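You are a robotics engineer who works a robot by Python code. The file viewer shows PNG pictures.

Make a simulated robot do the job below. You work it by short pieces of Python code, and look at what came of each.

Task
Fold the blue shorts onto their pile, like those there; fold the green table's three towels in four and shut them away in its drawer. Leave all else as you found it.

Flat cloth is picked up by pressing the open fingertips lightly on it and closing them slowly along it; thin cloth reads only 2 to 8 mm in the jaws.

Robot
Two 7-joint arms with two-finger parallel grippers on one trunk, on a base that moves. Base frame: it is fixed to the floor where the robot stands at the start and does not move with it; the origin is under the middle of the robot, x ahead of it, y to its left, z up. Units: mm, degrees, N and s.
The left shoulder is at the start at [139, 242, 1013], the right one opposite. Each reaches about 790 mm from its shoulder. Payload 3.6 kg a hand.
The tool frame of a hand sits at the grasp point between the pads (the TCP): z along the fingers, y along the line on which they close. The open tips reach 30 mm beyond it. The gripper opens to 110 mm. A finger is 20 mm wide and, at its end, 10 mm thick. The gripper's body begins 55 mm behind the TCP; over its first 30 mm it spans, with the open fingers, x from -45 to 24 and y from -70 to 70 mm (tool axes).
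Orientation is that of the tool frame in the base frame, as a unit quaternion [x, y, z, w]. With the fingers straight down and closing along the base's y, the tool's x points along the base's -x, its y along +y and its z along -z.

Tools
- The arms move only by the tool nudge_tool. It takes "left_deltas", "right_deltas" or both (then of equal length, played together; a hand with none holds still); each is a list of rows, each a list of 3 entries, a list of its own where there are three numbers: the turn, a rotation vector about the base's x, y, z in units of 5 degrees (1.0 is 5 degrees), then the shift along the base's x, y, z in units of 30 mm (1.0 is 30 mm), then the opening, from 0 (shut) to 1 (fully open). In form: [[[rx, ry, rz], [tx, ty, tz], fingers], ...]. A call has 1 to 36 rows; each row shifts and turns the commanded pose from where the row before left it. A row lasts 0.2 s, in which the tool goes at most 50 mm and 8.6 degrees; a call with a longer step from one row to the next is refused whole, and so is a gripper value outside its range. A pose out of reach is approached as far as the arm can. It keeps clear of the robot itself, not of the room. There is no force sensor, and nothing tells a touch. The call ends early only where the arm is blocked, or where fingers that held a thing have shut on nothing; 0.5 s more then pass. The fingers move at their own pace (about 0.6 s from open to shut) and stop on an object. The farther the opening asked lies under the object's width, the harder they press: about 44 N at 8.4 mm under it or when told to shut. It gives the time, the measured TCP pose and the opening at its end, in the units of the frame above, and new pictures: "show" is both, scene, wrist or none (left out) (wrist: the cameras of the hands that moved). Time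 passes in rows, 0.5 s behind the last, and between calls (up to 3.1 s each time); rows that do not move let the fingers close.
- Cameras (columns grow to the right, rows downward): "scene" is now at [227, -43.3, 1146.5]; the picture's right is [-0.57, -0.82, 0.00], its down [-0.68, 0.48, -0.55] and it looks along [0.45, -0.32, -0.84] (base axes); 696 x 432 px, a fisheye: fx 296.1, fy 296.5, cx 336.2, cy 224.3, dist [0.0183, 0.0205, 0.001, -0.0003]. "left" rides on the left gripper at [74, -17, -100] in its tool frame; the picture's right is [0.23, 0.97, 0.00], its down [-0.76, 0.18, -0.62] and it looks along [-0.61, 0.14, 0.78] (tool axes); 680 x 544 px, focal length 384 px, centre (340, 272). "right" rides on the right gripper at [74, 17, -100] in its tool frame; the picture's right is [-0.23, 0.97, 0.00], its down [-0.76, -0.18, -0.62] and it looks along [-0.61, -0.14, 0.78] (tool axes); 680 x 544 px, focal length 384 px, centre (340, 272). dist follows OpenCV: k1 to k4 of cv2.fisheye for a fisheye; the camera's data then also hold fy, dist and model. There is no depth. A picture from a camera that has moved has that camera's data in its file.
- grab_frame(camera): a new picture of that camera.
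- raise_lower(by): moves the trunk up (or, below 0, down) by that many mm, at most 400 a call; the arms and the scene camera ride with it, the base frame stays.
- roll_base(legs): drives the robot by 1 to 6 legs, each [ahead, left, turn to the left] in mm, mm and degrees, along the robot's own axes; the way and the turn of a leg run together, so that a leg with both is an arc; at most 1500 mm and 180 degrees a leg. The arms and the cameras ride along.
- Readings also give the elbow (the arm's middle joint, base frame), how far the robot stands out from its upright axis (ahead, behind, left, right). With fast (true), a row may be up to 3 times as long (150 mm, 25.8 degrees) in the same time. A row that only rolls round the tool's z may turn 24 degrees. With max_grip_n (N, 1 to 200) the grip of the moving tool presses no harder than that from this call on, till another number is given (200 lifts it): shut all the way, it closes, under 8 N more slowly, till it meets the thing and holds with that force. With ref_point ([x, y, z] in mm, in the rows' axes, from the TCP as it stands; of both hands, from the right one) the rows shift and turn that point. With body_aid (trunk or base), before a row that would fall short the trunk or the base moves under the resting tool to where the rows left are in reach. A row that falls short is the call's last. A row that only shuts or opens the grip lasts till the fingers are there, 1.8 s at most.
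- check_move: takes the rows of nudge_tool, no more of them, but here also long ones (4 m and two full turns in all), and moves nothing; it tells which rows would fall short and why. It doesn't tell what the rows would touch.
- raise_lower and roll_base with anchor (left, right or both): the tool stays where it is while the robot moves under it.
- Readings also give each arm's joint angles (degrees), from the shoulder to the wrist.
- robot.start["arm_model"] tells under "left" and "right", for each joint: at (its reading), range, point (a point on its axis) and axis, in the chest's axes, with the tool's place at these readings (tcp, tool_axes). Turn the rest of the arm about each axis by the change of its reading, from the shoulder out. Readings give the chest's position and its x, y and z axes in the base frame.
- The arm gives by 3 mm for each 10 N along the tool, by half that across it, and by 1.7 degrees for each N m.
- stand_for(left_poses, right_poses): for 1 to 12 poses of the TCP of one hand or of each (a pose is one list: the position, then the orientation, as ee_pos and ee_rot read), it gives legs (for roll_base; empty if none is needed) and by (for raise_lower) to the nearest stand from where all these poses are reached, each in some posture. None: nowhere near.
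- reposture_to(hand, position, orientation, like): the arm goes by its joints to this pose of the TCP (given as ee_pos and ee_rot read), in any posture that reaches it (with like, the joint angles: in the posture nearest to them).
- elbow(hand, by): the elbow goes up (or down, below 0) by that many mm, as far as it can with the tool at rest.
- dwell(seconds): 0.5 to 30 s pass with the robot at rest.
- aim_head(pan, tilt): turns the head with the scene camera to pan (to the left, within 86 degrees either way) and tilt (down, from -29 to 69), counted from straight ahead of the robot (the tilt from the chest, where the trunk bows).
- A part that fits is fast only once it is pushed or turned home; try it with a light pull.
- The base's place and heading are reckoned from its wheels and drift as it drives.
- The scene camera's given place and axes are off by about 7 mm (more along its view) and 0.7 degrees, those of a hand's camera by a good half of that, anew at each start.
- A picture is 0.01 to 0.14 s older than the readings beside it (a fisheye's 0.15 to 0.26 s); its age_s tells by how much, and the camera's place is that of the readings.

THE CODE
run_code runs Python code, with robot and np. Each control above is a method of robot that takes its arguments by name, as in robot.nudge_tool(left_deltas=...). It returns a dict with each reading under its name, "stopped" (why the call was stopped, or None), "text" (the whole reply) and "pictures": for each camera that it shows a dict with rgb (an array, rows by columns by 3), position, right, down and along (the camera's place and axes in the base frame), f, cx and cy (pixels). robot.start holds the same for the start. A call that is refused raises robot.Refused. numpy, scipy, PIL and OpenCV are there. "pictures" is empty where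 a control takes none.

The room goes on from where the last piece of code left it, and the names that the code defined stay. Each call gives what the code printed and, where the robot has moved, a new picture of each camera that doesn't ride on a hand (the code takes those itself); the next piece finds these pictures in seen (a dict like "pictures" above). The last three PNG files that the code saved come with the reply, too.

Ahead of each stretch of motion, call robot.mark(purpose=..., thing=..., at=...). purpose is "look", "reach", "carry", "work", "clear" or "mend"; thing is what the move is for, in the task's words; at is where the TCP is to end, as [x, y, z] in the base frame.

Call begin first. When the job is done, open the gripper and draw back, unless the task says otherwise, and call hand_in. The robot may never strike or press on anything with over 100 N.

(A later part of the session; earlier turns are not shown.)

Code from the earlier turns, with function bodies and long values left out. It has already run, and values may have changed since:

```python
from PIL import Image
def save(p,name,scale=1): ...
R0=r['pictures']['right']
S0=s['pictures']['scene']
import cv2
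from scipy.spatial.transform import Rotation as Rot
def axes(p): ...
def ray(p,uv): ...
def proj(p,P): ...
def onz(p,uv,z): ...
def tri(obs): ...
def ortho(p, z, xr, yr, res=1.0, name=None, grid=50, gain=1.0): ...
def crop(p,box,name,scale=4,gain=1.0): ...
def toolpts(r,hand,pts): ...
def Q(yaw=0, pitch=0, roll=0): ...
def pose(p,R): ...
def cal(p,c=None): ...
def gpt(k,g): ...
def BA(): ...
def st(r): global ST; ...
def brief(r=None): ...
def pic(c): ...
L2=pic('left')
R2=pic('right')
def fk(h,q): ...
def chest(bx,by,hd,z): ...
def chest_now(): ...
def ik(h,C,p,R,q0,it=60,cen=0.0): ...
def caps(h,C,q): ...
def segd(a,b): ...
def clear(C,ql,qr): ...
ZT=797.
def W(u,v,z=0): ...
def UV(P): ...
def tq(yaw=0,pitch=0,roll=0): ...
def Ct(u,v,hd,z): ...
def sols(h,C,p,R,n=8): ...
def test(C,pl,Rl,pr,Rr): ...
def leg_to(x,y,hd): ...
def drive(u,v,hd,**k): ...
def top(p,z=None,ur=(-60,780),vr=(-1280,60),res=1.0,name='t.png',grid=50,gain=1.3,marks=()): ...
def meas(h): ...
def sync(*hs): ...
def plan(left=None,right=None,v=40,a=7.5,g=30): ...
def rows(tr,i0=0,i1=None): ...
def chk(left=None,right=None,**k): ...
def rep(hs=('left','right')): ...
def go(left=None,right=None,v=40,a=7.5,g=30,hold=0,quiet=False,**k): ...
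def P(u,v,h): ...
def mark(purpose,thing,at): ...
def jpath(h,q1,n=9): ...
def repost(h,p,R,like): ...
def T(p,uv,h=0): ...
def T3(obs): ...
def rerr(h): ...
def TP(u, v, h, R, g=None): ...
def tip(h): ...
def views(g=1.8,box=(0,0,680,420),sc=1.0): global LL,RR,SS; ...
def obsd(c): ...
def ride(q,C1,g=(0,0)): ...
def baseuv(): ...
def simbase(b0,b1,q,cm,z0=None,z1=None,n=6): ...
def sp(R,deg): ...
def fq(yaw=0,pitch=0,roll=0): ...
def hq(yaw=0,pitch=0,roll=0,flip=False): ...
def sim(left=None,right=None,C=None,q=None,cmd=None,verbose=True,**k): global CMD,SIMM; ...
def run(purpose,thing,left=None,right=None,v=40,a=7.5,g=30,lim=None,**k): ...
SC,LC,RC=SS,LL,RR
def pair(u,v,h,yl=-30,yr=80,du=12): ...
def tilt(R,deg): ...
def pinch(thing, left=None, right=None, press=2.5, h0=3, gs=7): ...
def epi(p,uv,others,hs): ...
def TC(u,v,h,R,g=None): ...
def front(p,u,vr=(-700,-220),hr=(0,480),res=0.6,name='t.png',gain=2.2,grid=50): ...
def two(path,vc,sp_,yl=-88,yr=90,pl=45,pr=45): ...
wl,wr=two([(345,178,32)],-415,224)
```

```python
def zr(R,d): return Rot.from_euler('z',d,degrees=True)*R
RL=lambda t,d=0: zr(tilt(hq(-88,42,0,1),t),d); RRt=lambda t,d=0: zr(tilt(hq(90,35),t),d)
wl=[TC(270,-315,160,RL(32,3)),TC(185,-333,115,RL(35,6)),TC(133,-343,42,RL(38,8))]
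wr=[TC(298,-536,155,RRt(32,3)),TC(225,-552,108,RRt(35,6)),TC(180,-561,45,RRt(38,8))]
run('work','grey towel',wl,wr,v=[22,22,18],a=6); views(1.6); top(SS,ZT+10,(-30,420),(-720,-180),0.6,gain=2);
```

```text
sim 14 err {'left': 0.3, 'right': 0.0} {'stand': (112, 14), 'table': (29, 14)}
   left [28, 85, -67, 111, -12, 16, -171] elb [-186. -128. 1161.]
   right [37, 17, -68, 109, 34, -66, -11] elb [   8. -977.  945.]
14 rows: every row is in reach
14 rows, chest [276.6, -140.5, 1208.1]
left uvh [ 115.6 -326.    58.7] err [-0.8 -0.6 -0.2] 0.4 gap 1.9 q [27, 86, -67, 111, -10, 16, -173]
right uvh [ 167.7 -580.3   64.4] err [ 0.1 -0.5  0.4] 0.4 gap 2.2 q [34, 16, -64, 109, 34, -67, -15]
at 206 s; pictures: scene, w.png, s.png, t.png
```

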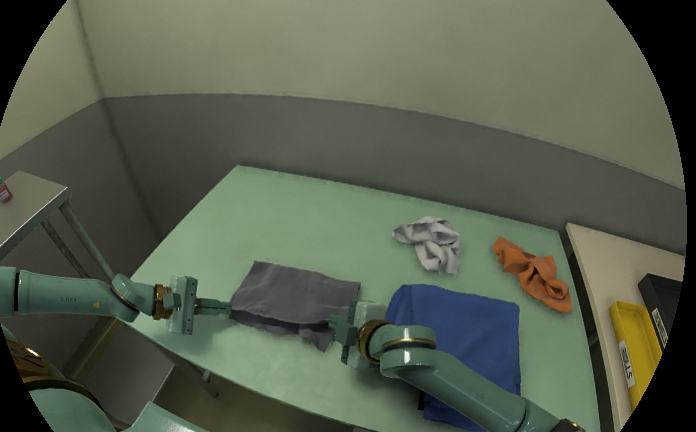

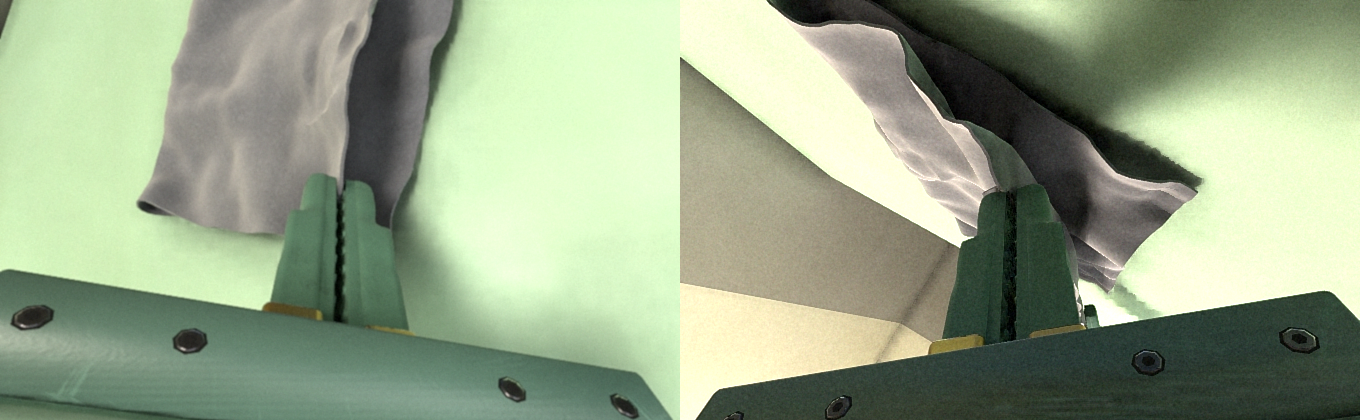

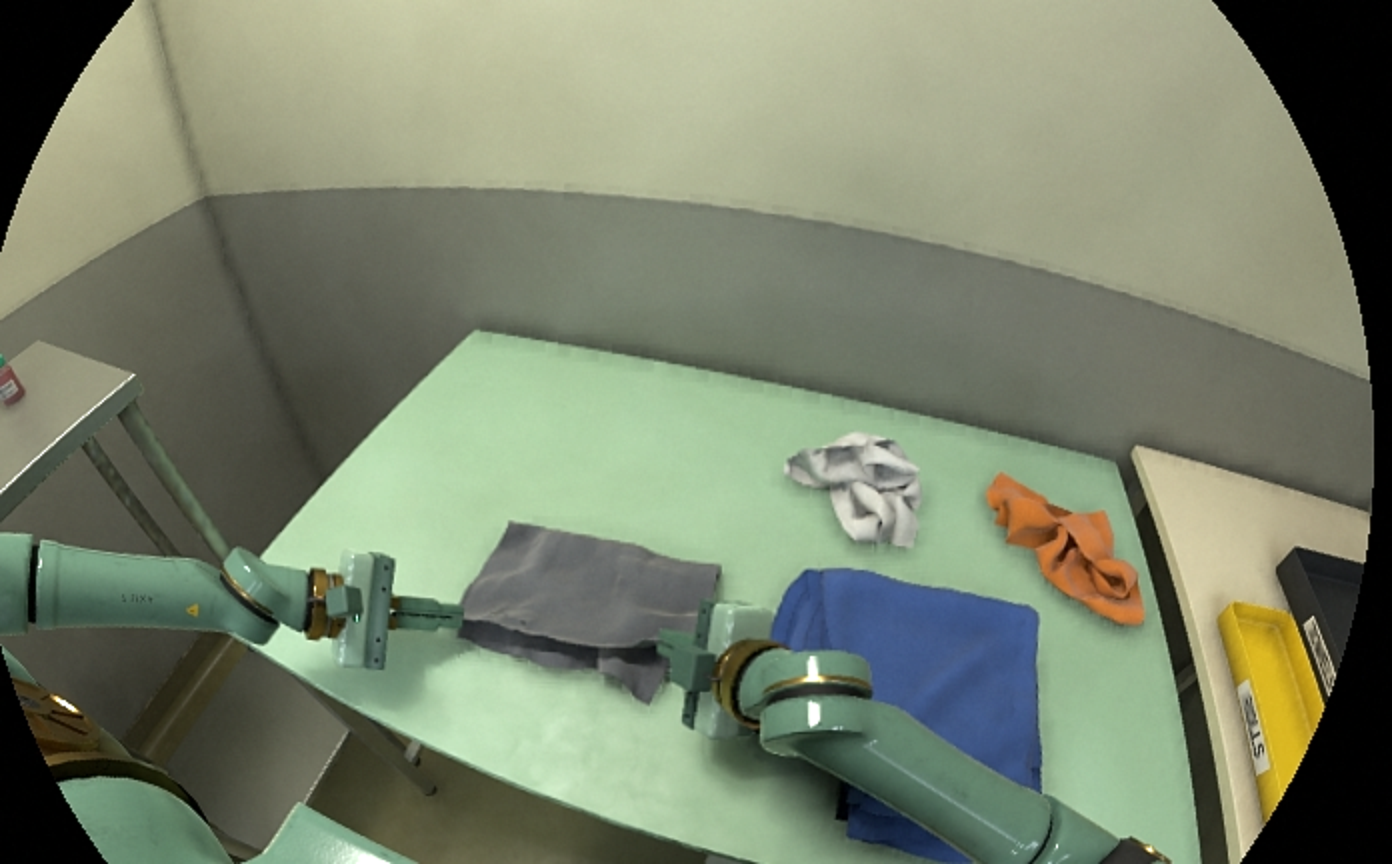

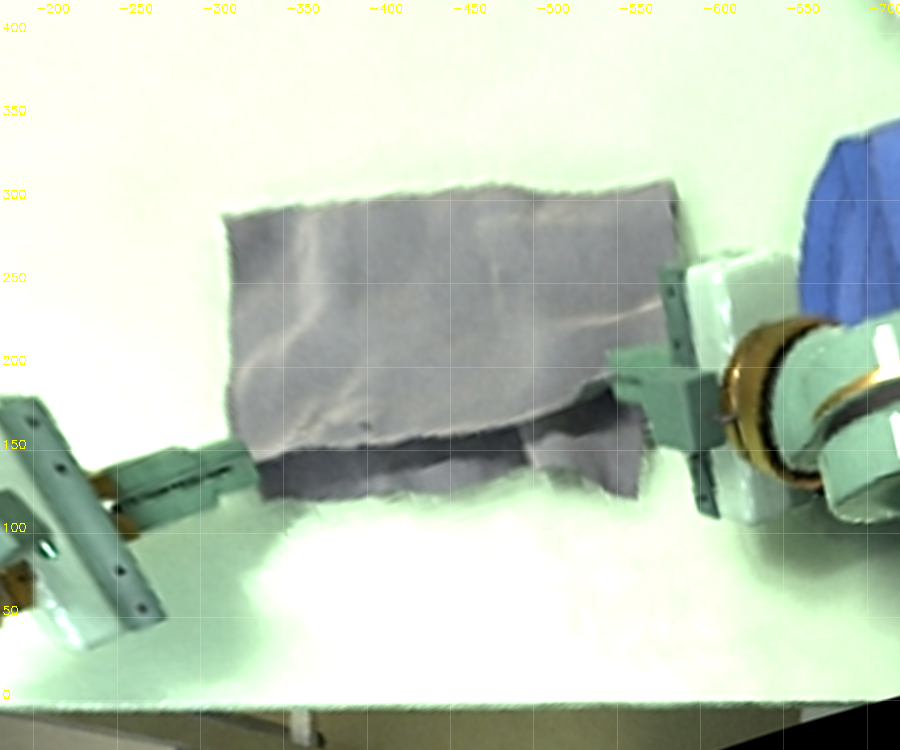

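```python
wl=[TC(133,-342,30,RL(32,8)),TC(131,-340,30,RL(32,8),24),TC(118,-308,40,RL(28,8),28),TC(170,-290,95,hq(-60,25,0,1),44)]
wr=[TC(150,-563,30,RRt(35,4)),TC(146,-566,30,RRt(35,4),24),TC(112,-592,36,RRt(30,4),28),TC(130,-640,130,RRt(10,0),44)]
run('clear','grey towel',wl,wr,v=[12,8,16,34],a=7,g=14); views(1.6); top(SS,ZT+10,(-30,420),(-720,-180),0.6,gain=2);
```

```text
sim 14 err {'left': 0.0, 'right': 0.0} {'body': (102, 7), 'stand': (111, 5), 'table': (25, 2)}
   left [42, 78, -48, 106, -106, 72, -65] elb [-150. -134. 1146.]
   right [40, 23, -52, 128, 80, -104, 17] elb [   26. -1010.   967.]
14 rows: every row is in reach
14 rows, chest [276.9, -140.4, 1208.0]
left uvh [ 163.4 -279.3  121.6] err [-0.4 -0.1 -0.1] 0.4 gap 44.2 q [55, 80, -64, 107, -102, 68, -64]
right uvh [ 126.7 -657.1  154. ] err [ 0.9 -0.1  0.2] 0.4 gap 44.6 q [40, 23, -52, 128, 80, -105, 18]
at 210 s; pictures: scene, w.png, s.png, t.png
```

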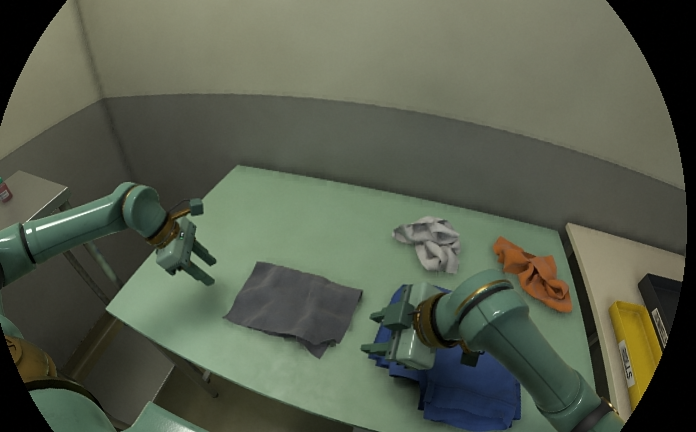

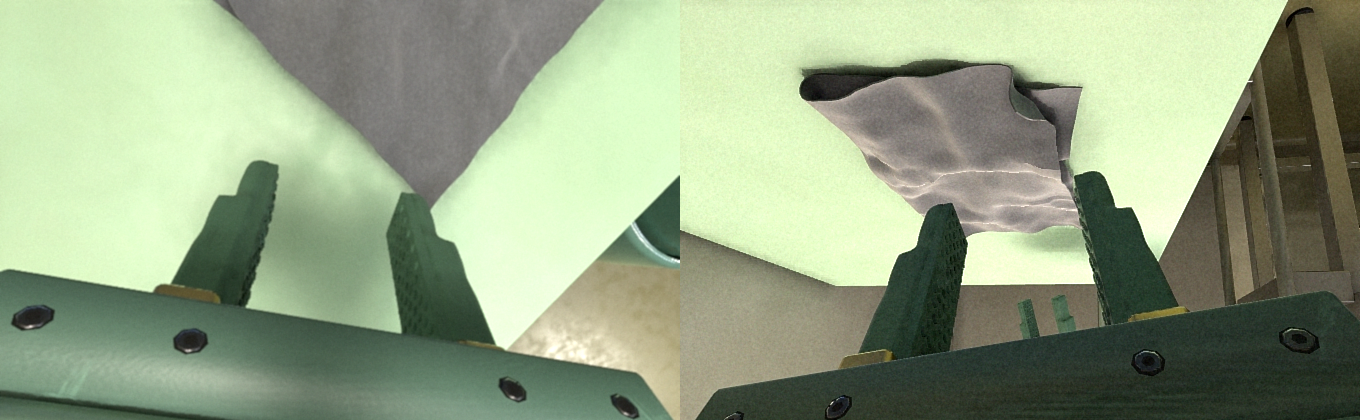

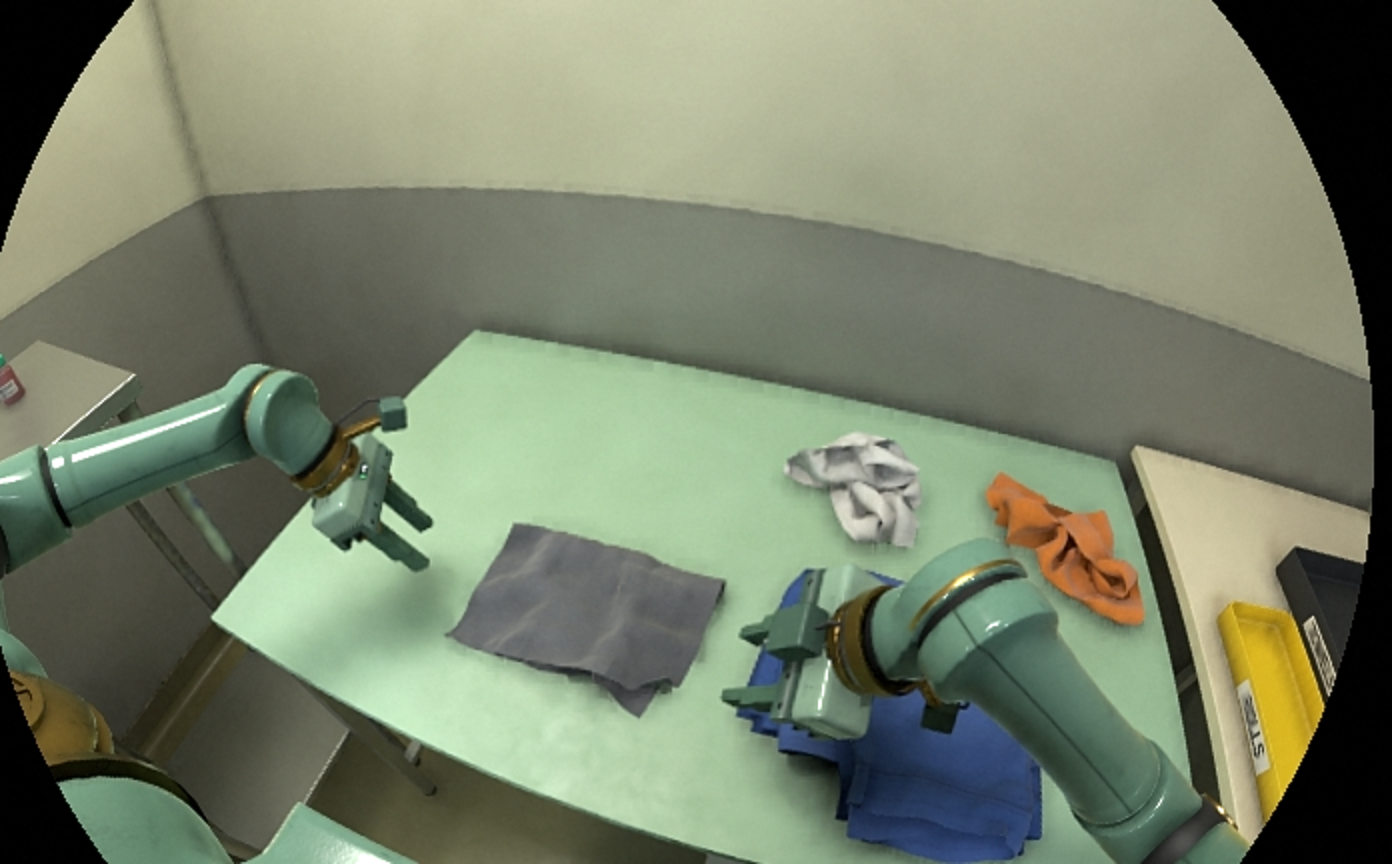

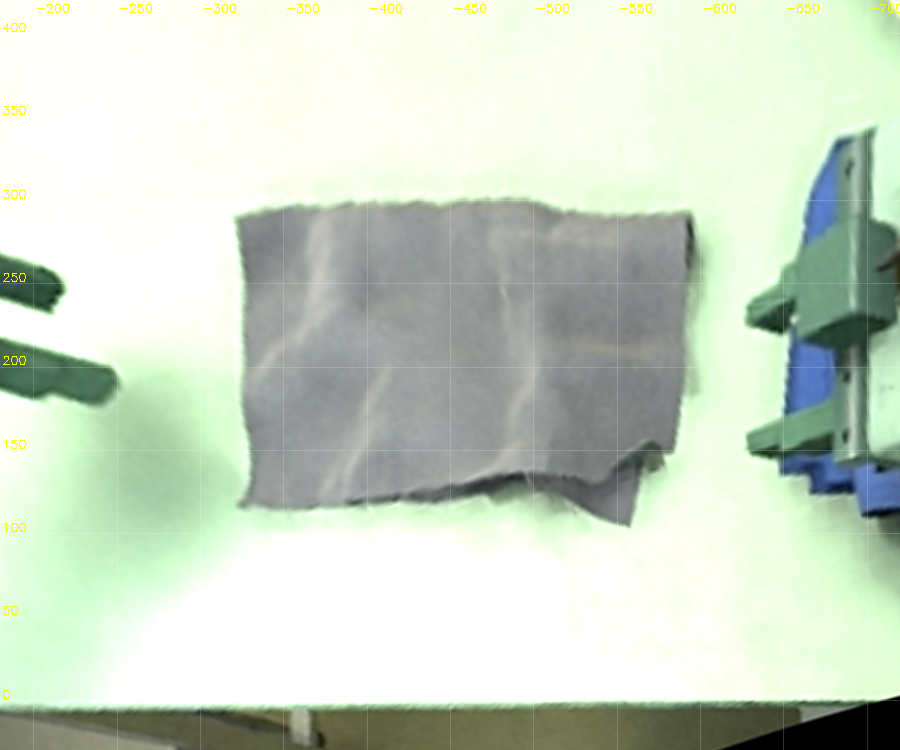

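```python
crop(RR,(250,30,450,190),'c.png',6,2.0); crop(SS,(280,315,360,375),'c2.png',12,2.5)
print(T3([(SS,(319.5,358)),(RR,(402,87))]),T3([(SS,(339.5,343)),(RR,(331,66))]),T3([(SS,(333,339)),(RR,(334,108))]))
```

```text
(array([ 108. , -555.7,    2.7]), [1.0, 1.0]) (array([ 150.7, -583.6,    6.2]), [1.5, 1.5]) (array([ 148.8, -570.6,   25.3]), [0.6, 0.6])
at 210 s; pictures: c.png, c2.png
```

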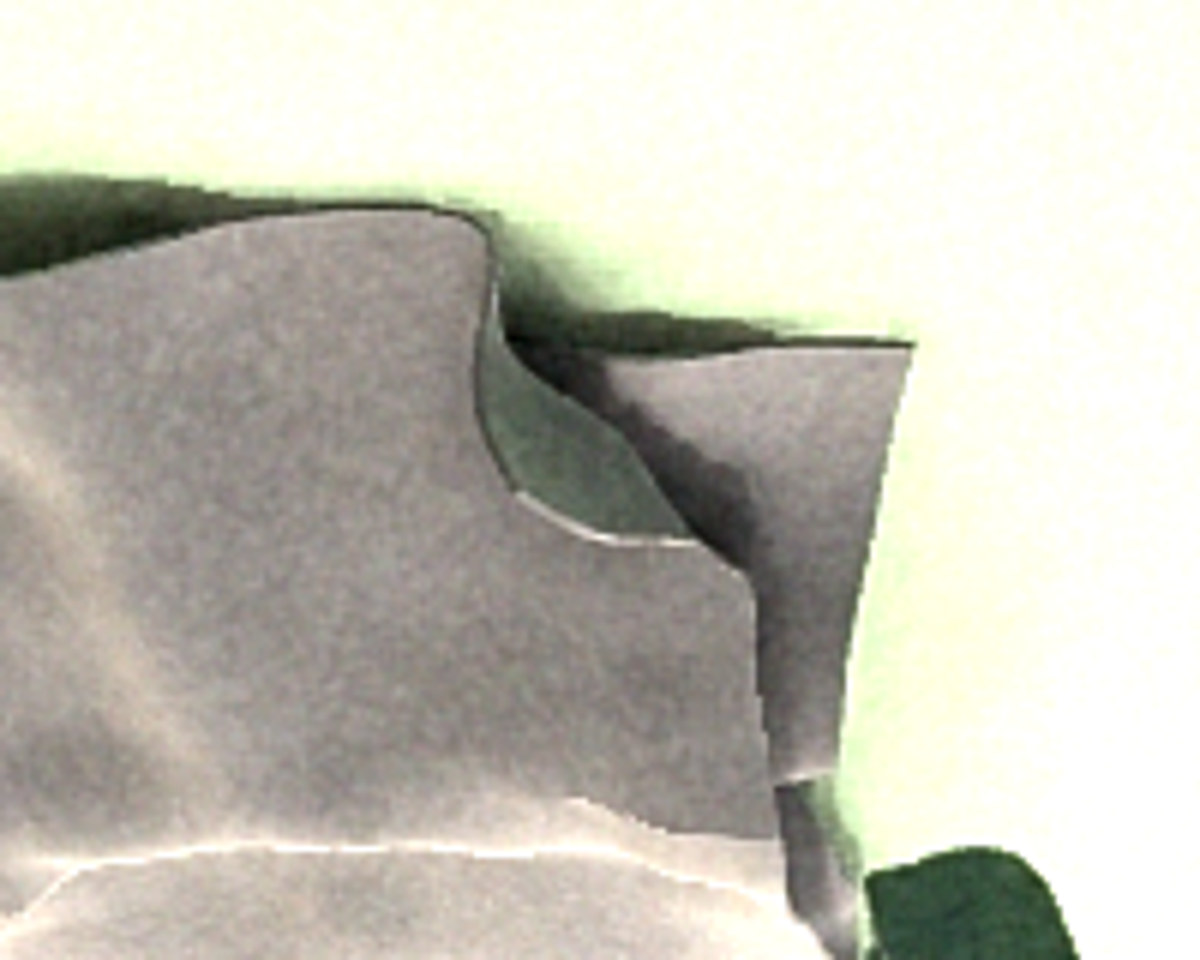

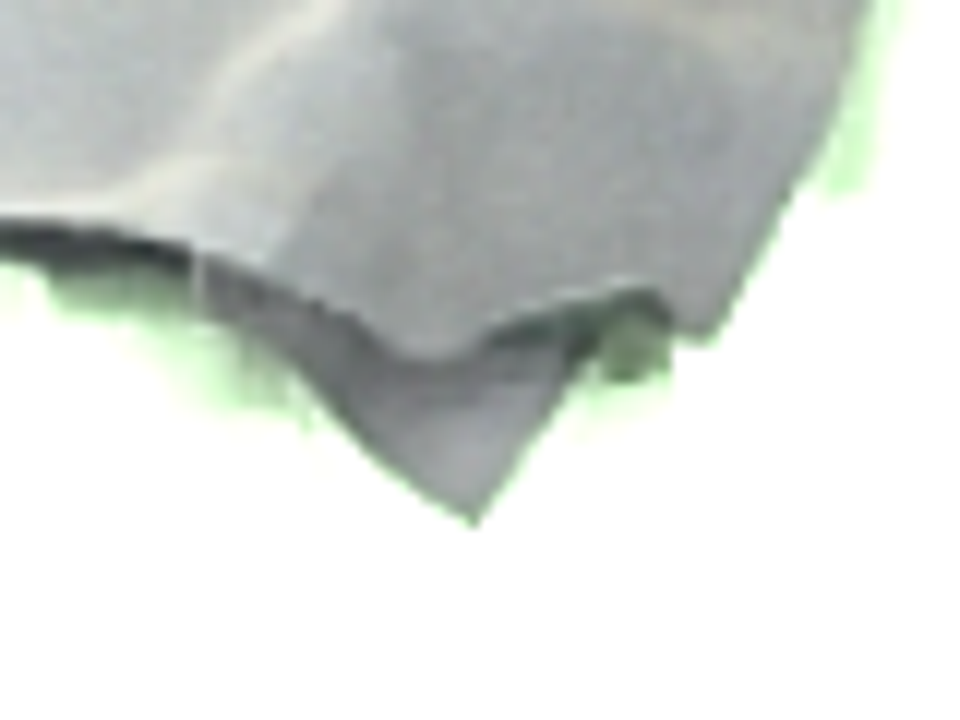

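```python
R_=hq(75,15)
run('work','grey towel',None,[TP(185,-552,50,R_,0),TP(172,-553,14,R_),TP(140,-574,10,R_),TP(100,-600,8,R_),TP(60,-640,90,R_,40)],v=[36,16,10,10,30],g=30); views(1.6); top(SS,ZT+10,(-30,420),(-720,-180),0.6,gain=2)
im=cv2.resize(np.clip(LC['rgb']*2.0,0,255).astype(np.uint8),None,fx=3,fy=3,interpolation=cv2.INTER_CUBIC)
th=np.linspace(0,2*np.pi,90)
for z,r_,c in ((570,175,(255,0,0)),(660,140,(255,255,0)),(775,110,(0,255,255))):
    uv=proj(cal(LC),[W(-274+r_*np.cos(t),-776+r_*np.sin(t),z) for t in th])*3; cv2.polylines(im,[uv.astype(np.int32)],True,c,1)
Image.fromarray(im[600:1150,1150:1900]).resize((1200,880)).save('c.png')
print('bar',T3([(R0,(352,207)),(R2,(353,152)),(S0,(419,171))]),T3([(R0,(585,142)),(R2,(519,101)),(S0,(366,209)),(L2,(80,22))]),UV([480,-260,712]),UV([494,-420,712]),UV([465,-106,657]))
```

```text
sim 19 err {'right': 0.0} {'body': (94, 19), 'stand': (115, 0), 'table': (72, 15)}
   right [60, 18, -80, 127, 91, -117, 68] elb [  95. -970. 1026.]
19 rows: every row is in reach
19 rows, chest [276.4, -140.4, 1208.4]
right uvh [  58.9 -648.   121.5] err [ 0.8 -0.6  0.6] 0.3 gap 40.0 q [47, 14, -68, 127, 94, -134, 69]
bar (array([ -38.5, -976.8,  -85. ]), [2.7, 3.5, 0.9]) (array([ -38.1, -821.3,  -81. ]), [0.6, 5.3, 1.5, 3.9]) [  -2.56002298 -819.52757506  712.        ] [  -3.95979661 -980.13280733  712.        ] [  -2.73072007 -664.79887422  657.        ]
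at 214 s; pictures: scene, s.png, t.png, c.png
```

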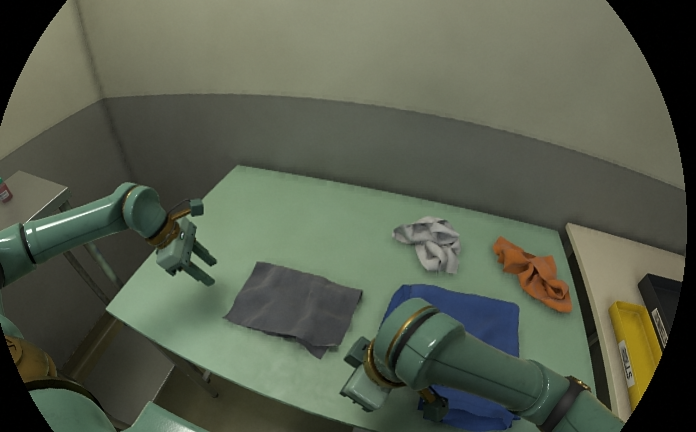

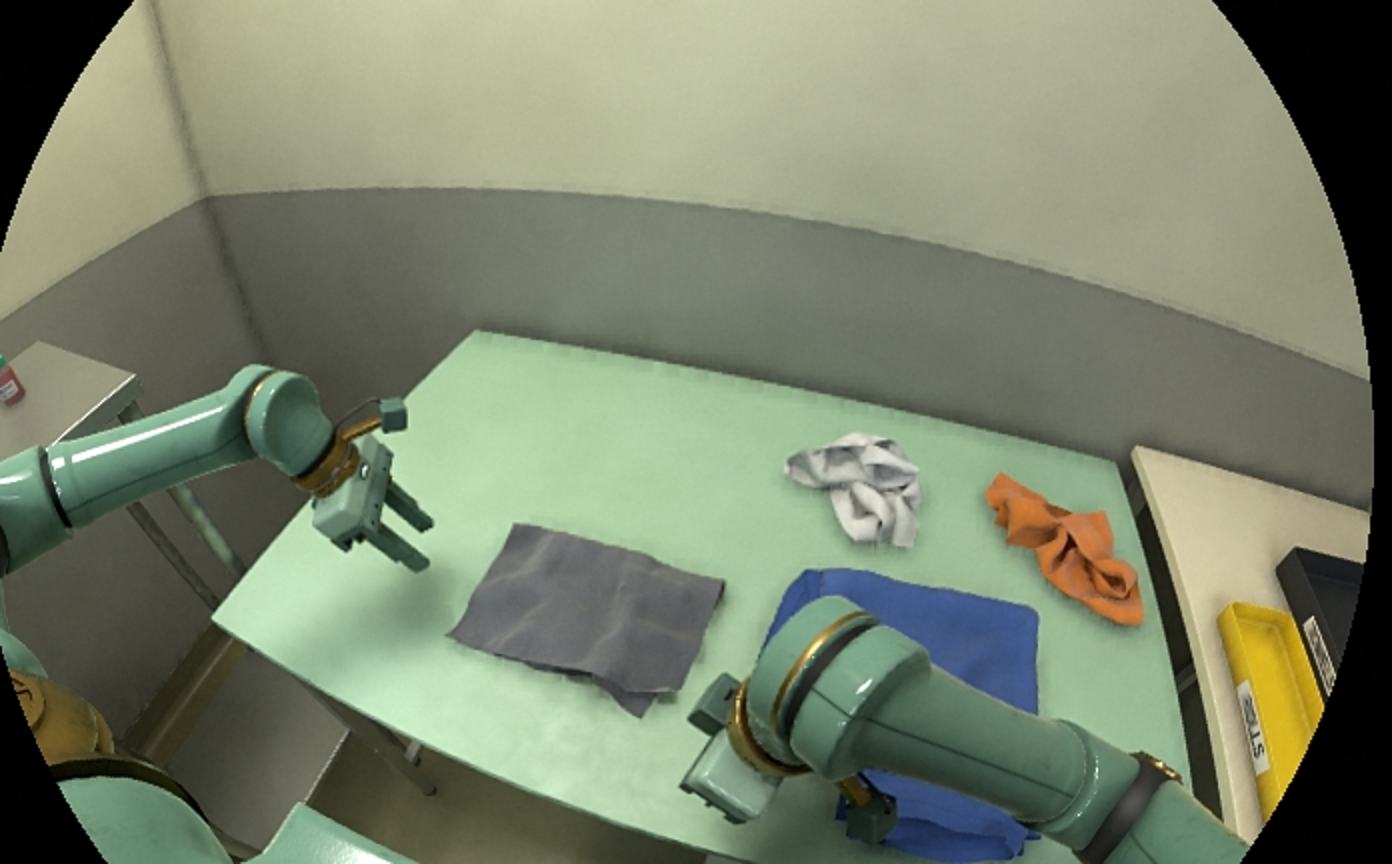

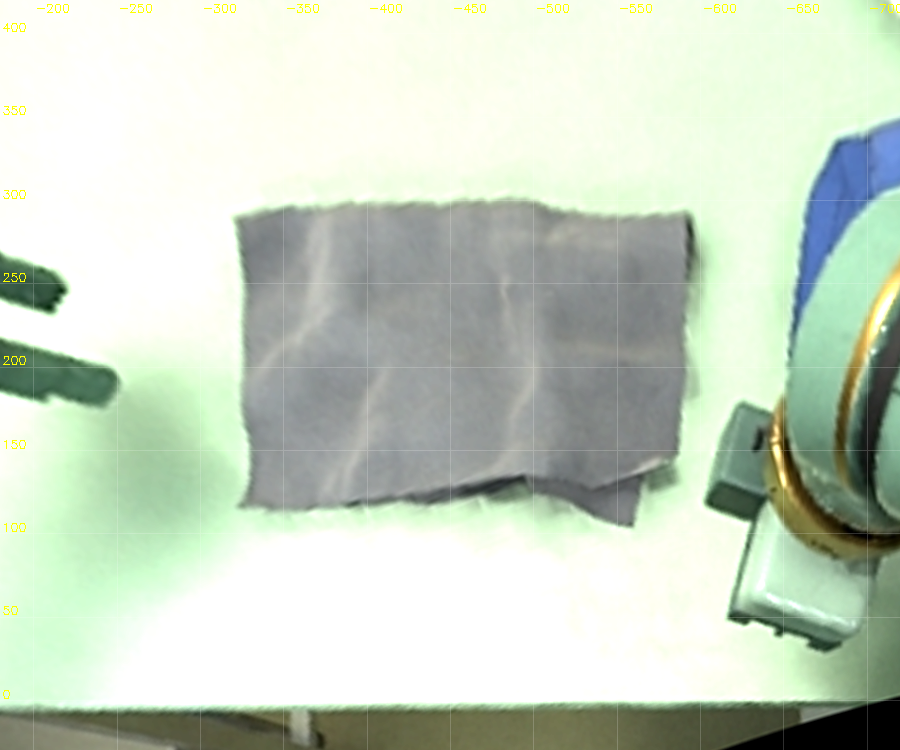

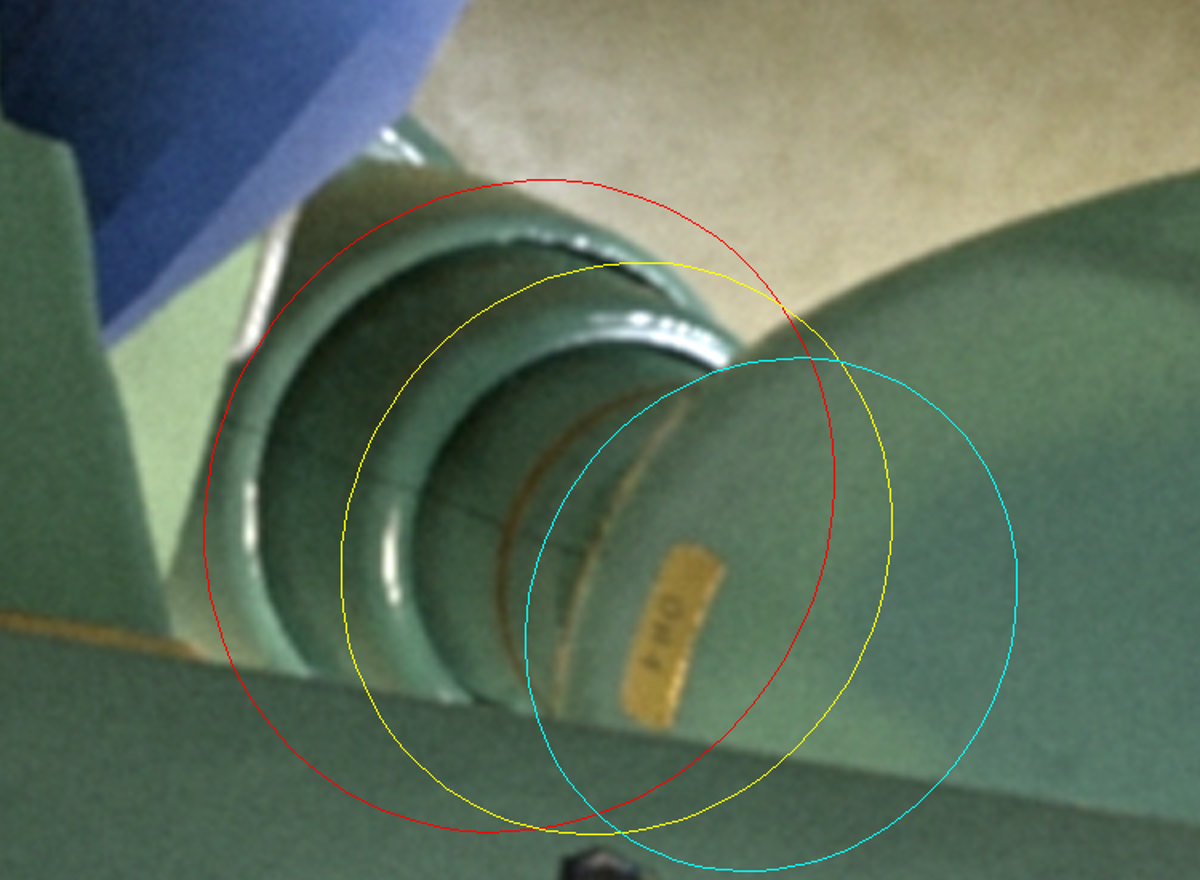

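```python
R_=hq(80,12)
run('work','grey towel',None,[TP(156,-580,40,R_,0),TP(160,-577,15,R_),TP(160,-577,5,R_),TP(128,-572,5,R_),TP(126,-573,20,R_),TP(110,-700,170,hq(85,10,-10),36)],v=[36,16,6,8,12,40],g=30); views(1.6); top(SS,ZT+10,(-30,420),(-720,-180),0.6,gain=2);
```

```text
sim 18 err {'right': 0.0} {'body': (95, 0), 'stand': (115, 0), 'table': (69, 11)}
   right [81, 26, -80, 133, 108, -119, 61] elb [  132. -1012.  1127.]
18 rows: every row is in reach
18 rows, chest [276.6, -140.6, 1207.9]
right uvh [ 105.7 -704.8  201. ] err [ 1.2 -0.1  0.8] 0.2 gap 35.8 q [68, 23, -68, 133, 114, -138, 67]
at 218 s; pictures: scene, w.png, s.png, t.png
```

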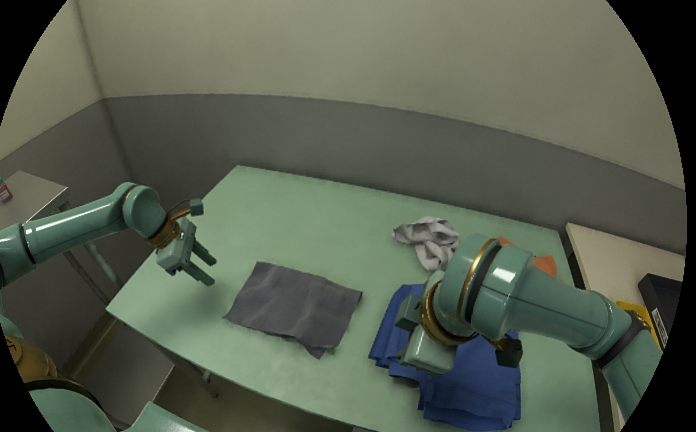

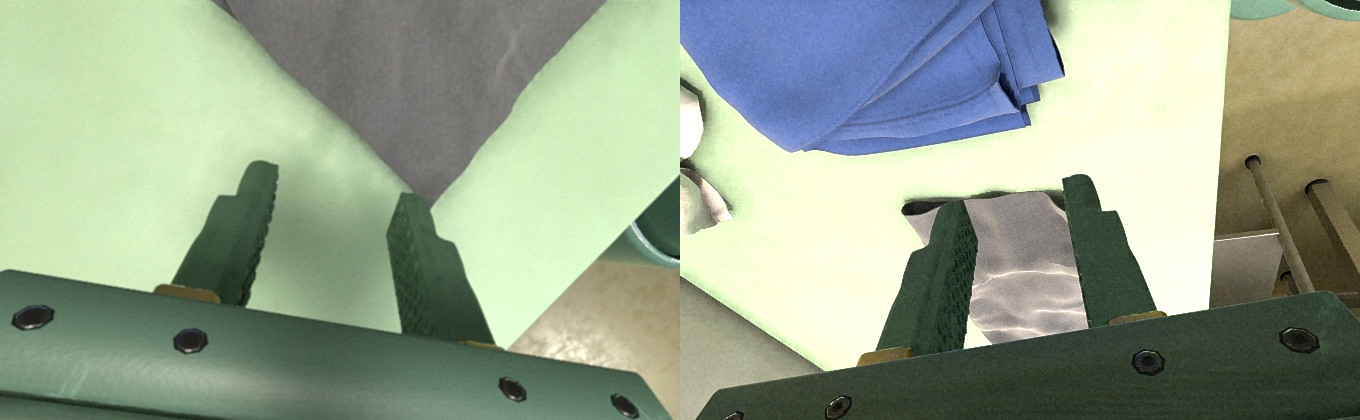

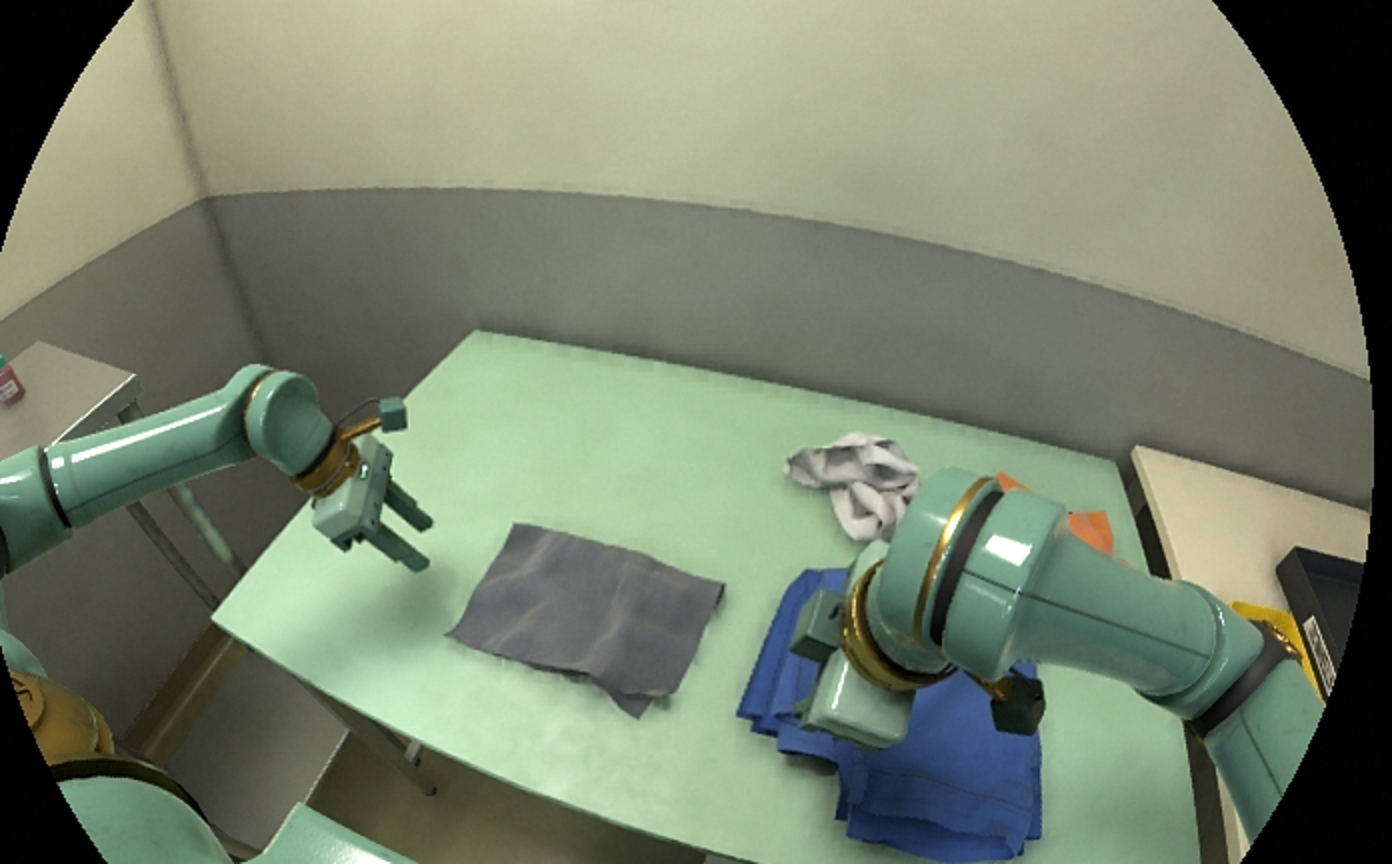

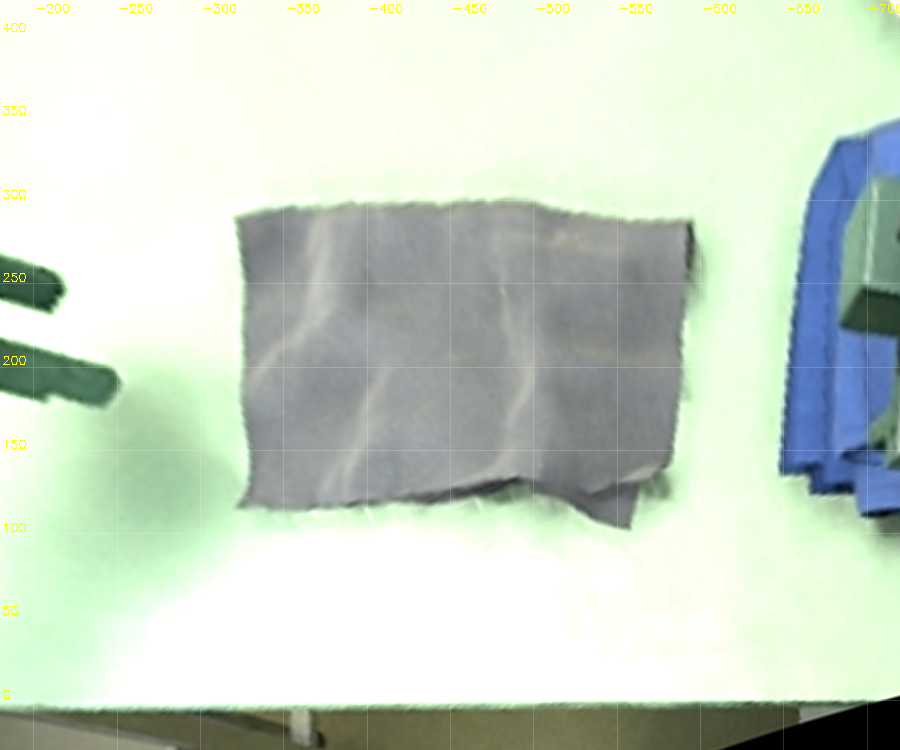

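```python
run('mend','grey towel',None,[TP(156,-580,45,R_,0),TP(156,-575,16,R_),TP(156,-575,2,R_)],v=[40,18,7],g=30); t=tip('right'); print(t)
run('work','grey towel',None,[TP(130,-569,t[2]-2.5,R_),TP(129,-570,20,R_),TP(110,-700,170,hq(85,10,-10),36)],v=[7,12,40],g=30); views(1.6); top(SS,ZT+10,(-30,420),(-720,-180),0.6,gain=2);
```

```text
sim 9 err {'right': 0.0} {'body': (102, 0), 'stand': (115, 0), 'table': (66, 9)}
   right [56, 5, -77, 89, 80, -102, 33] elb [  82. -901. 1004.]
9 rows: every row is in reach
9 rows, chest [276.3, -140.5, 1208.1]
right uvh [ 155.9 -580.7   35.1] err [0.9 0.3 2.3] 0.3 gap 0.0 q [45, 1, -63, 90, 74, -114, 29]
[ 157.1 -574.6    4.3]
sim 11 err {'right': 0.0} {'body': (102, 11), 'stand': (115, 0), 'table': (66, 4)}
   right [78, 26, -77, 133, 109, -123, 62] elb [  129. -1010.  1113.]
11 rows: every row is in reach
11 rows, chest [276.5, -140.4, 1207.9]
right uvh [ 104.9 -703.9  200.8] err [0.4 0.8 0.6] 0.1 gap 36.0 q [69, 23, -69, 133, 114, -138, 68]
at 223 s; pictures: scene, w.png, s.png, t.png
```

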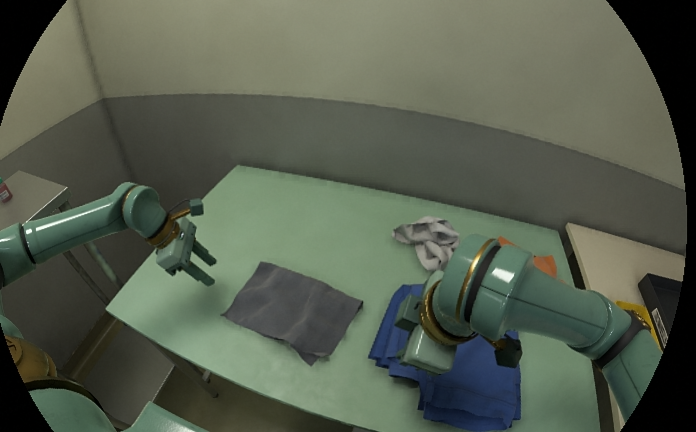

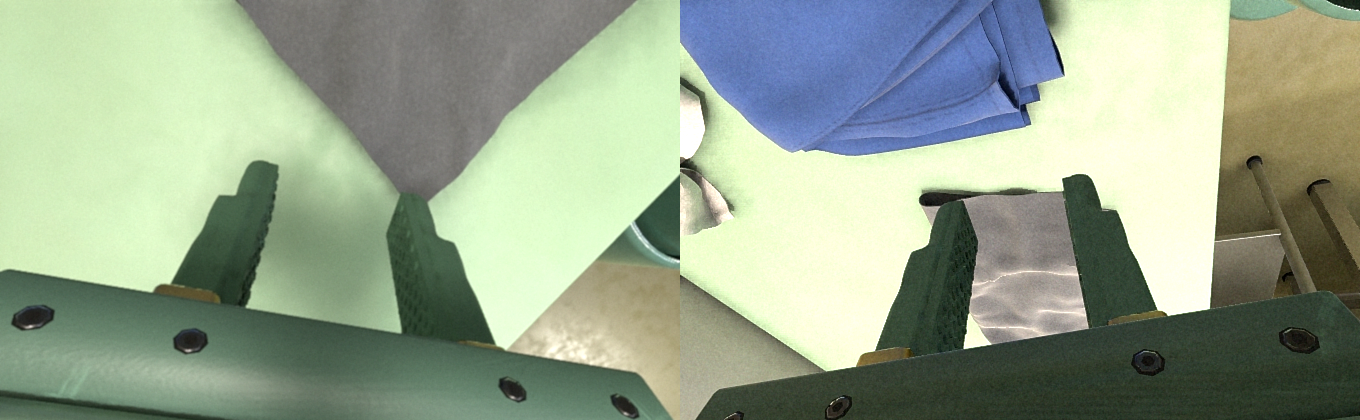

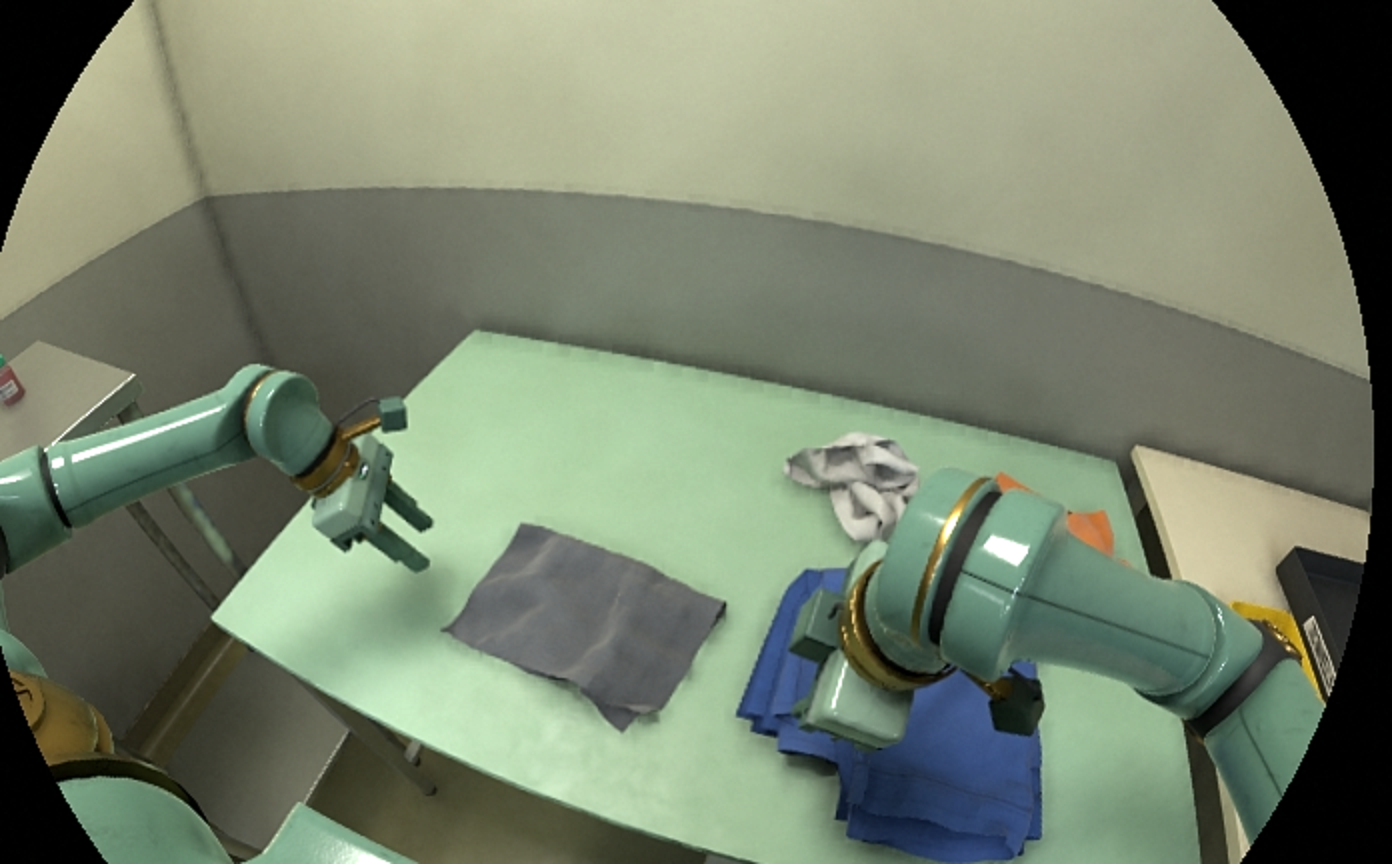

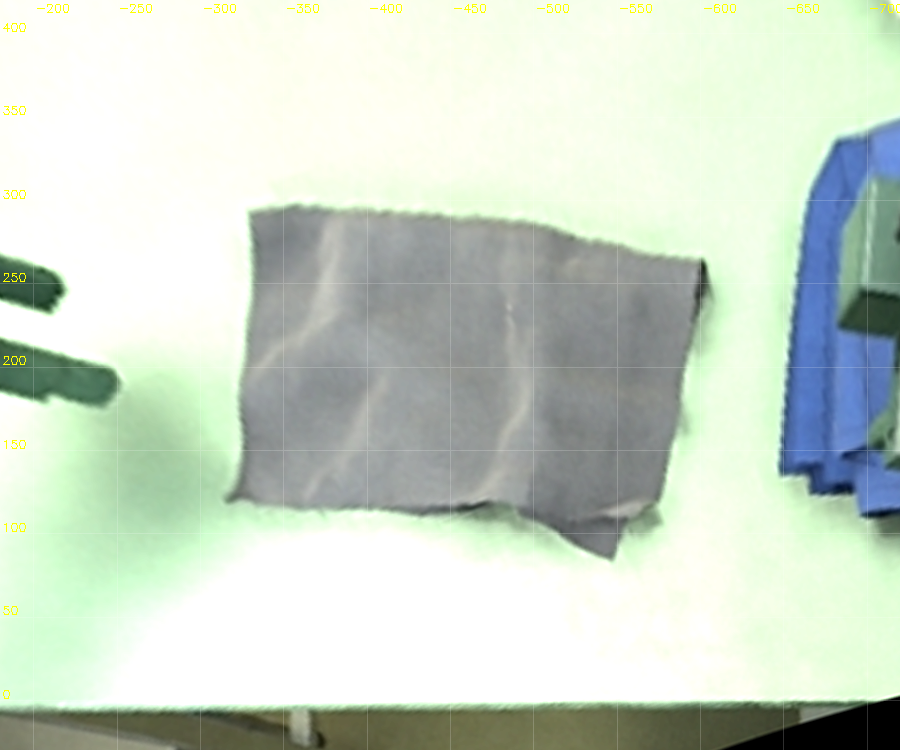

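```python
Rl=hq(-6,0); R_=hq(88,30)
wl=[TP(200,-400,90,hq(60,5),44),TP(200,-456,40,Rl),TP(200,-456,18,Rl),TP(200,-456,5,Rl)]
wr=[TP(95,-640,110,hq(87,25),0),TP(90,-545,45,R_),TP(90,-531,16,R_),TP(90,-531,1.5,R_)]
run('reach','grey towel',wl,wr,v=[40,32,16,7],a=8.3); print(tip('left'),tip('right')); views(1.6)
```

```text
sim 21 err {'left': 0.0, 'right': 0.0} {'arms': (31, 19), 'body': (102, 0), 'stand': (115, 0), 'table': (51, 21)}
   left [90, 38, -115, 99, -122, 73, -145] elb [  53. -249. 1161.]
   right [46, 9, -77, 101, 65, -83, 21] elb [  45. -926.  966.]
21 rows: every row is in reach
21 rows, chest [276.2, -140.8, 1208.0]
left uvh [ 199.5 -456.9   36.5] err [-0.5 -0.9  2. ] 0.5 gap 44.2 q [80, 41, -100, 100, -132, 85, -152]
right uvh [  89.9 -545.2   33.9] err [0.4 0.5 2.2] 0.2 gap 0.0 q [30, 2, -60, 101, 61, -98, 12]
[ 199.5 -456.9    7. ] [  90.4 -530.5    3.6]
at 228 s; pictures: scene, w.png, s.png
```

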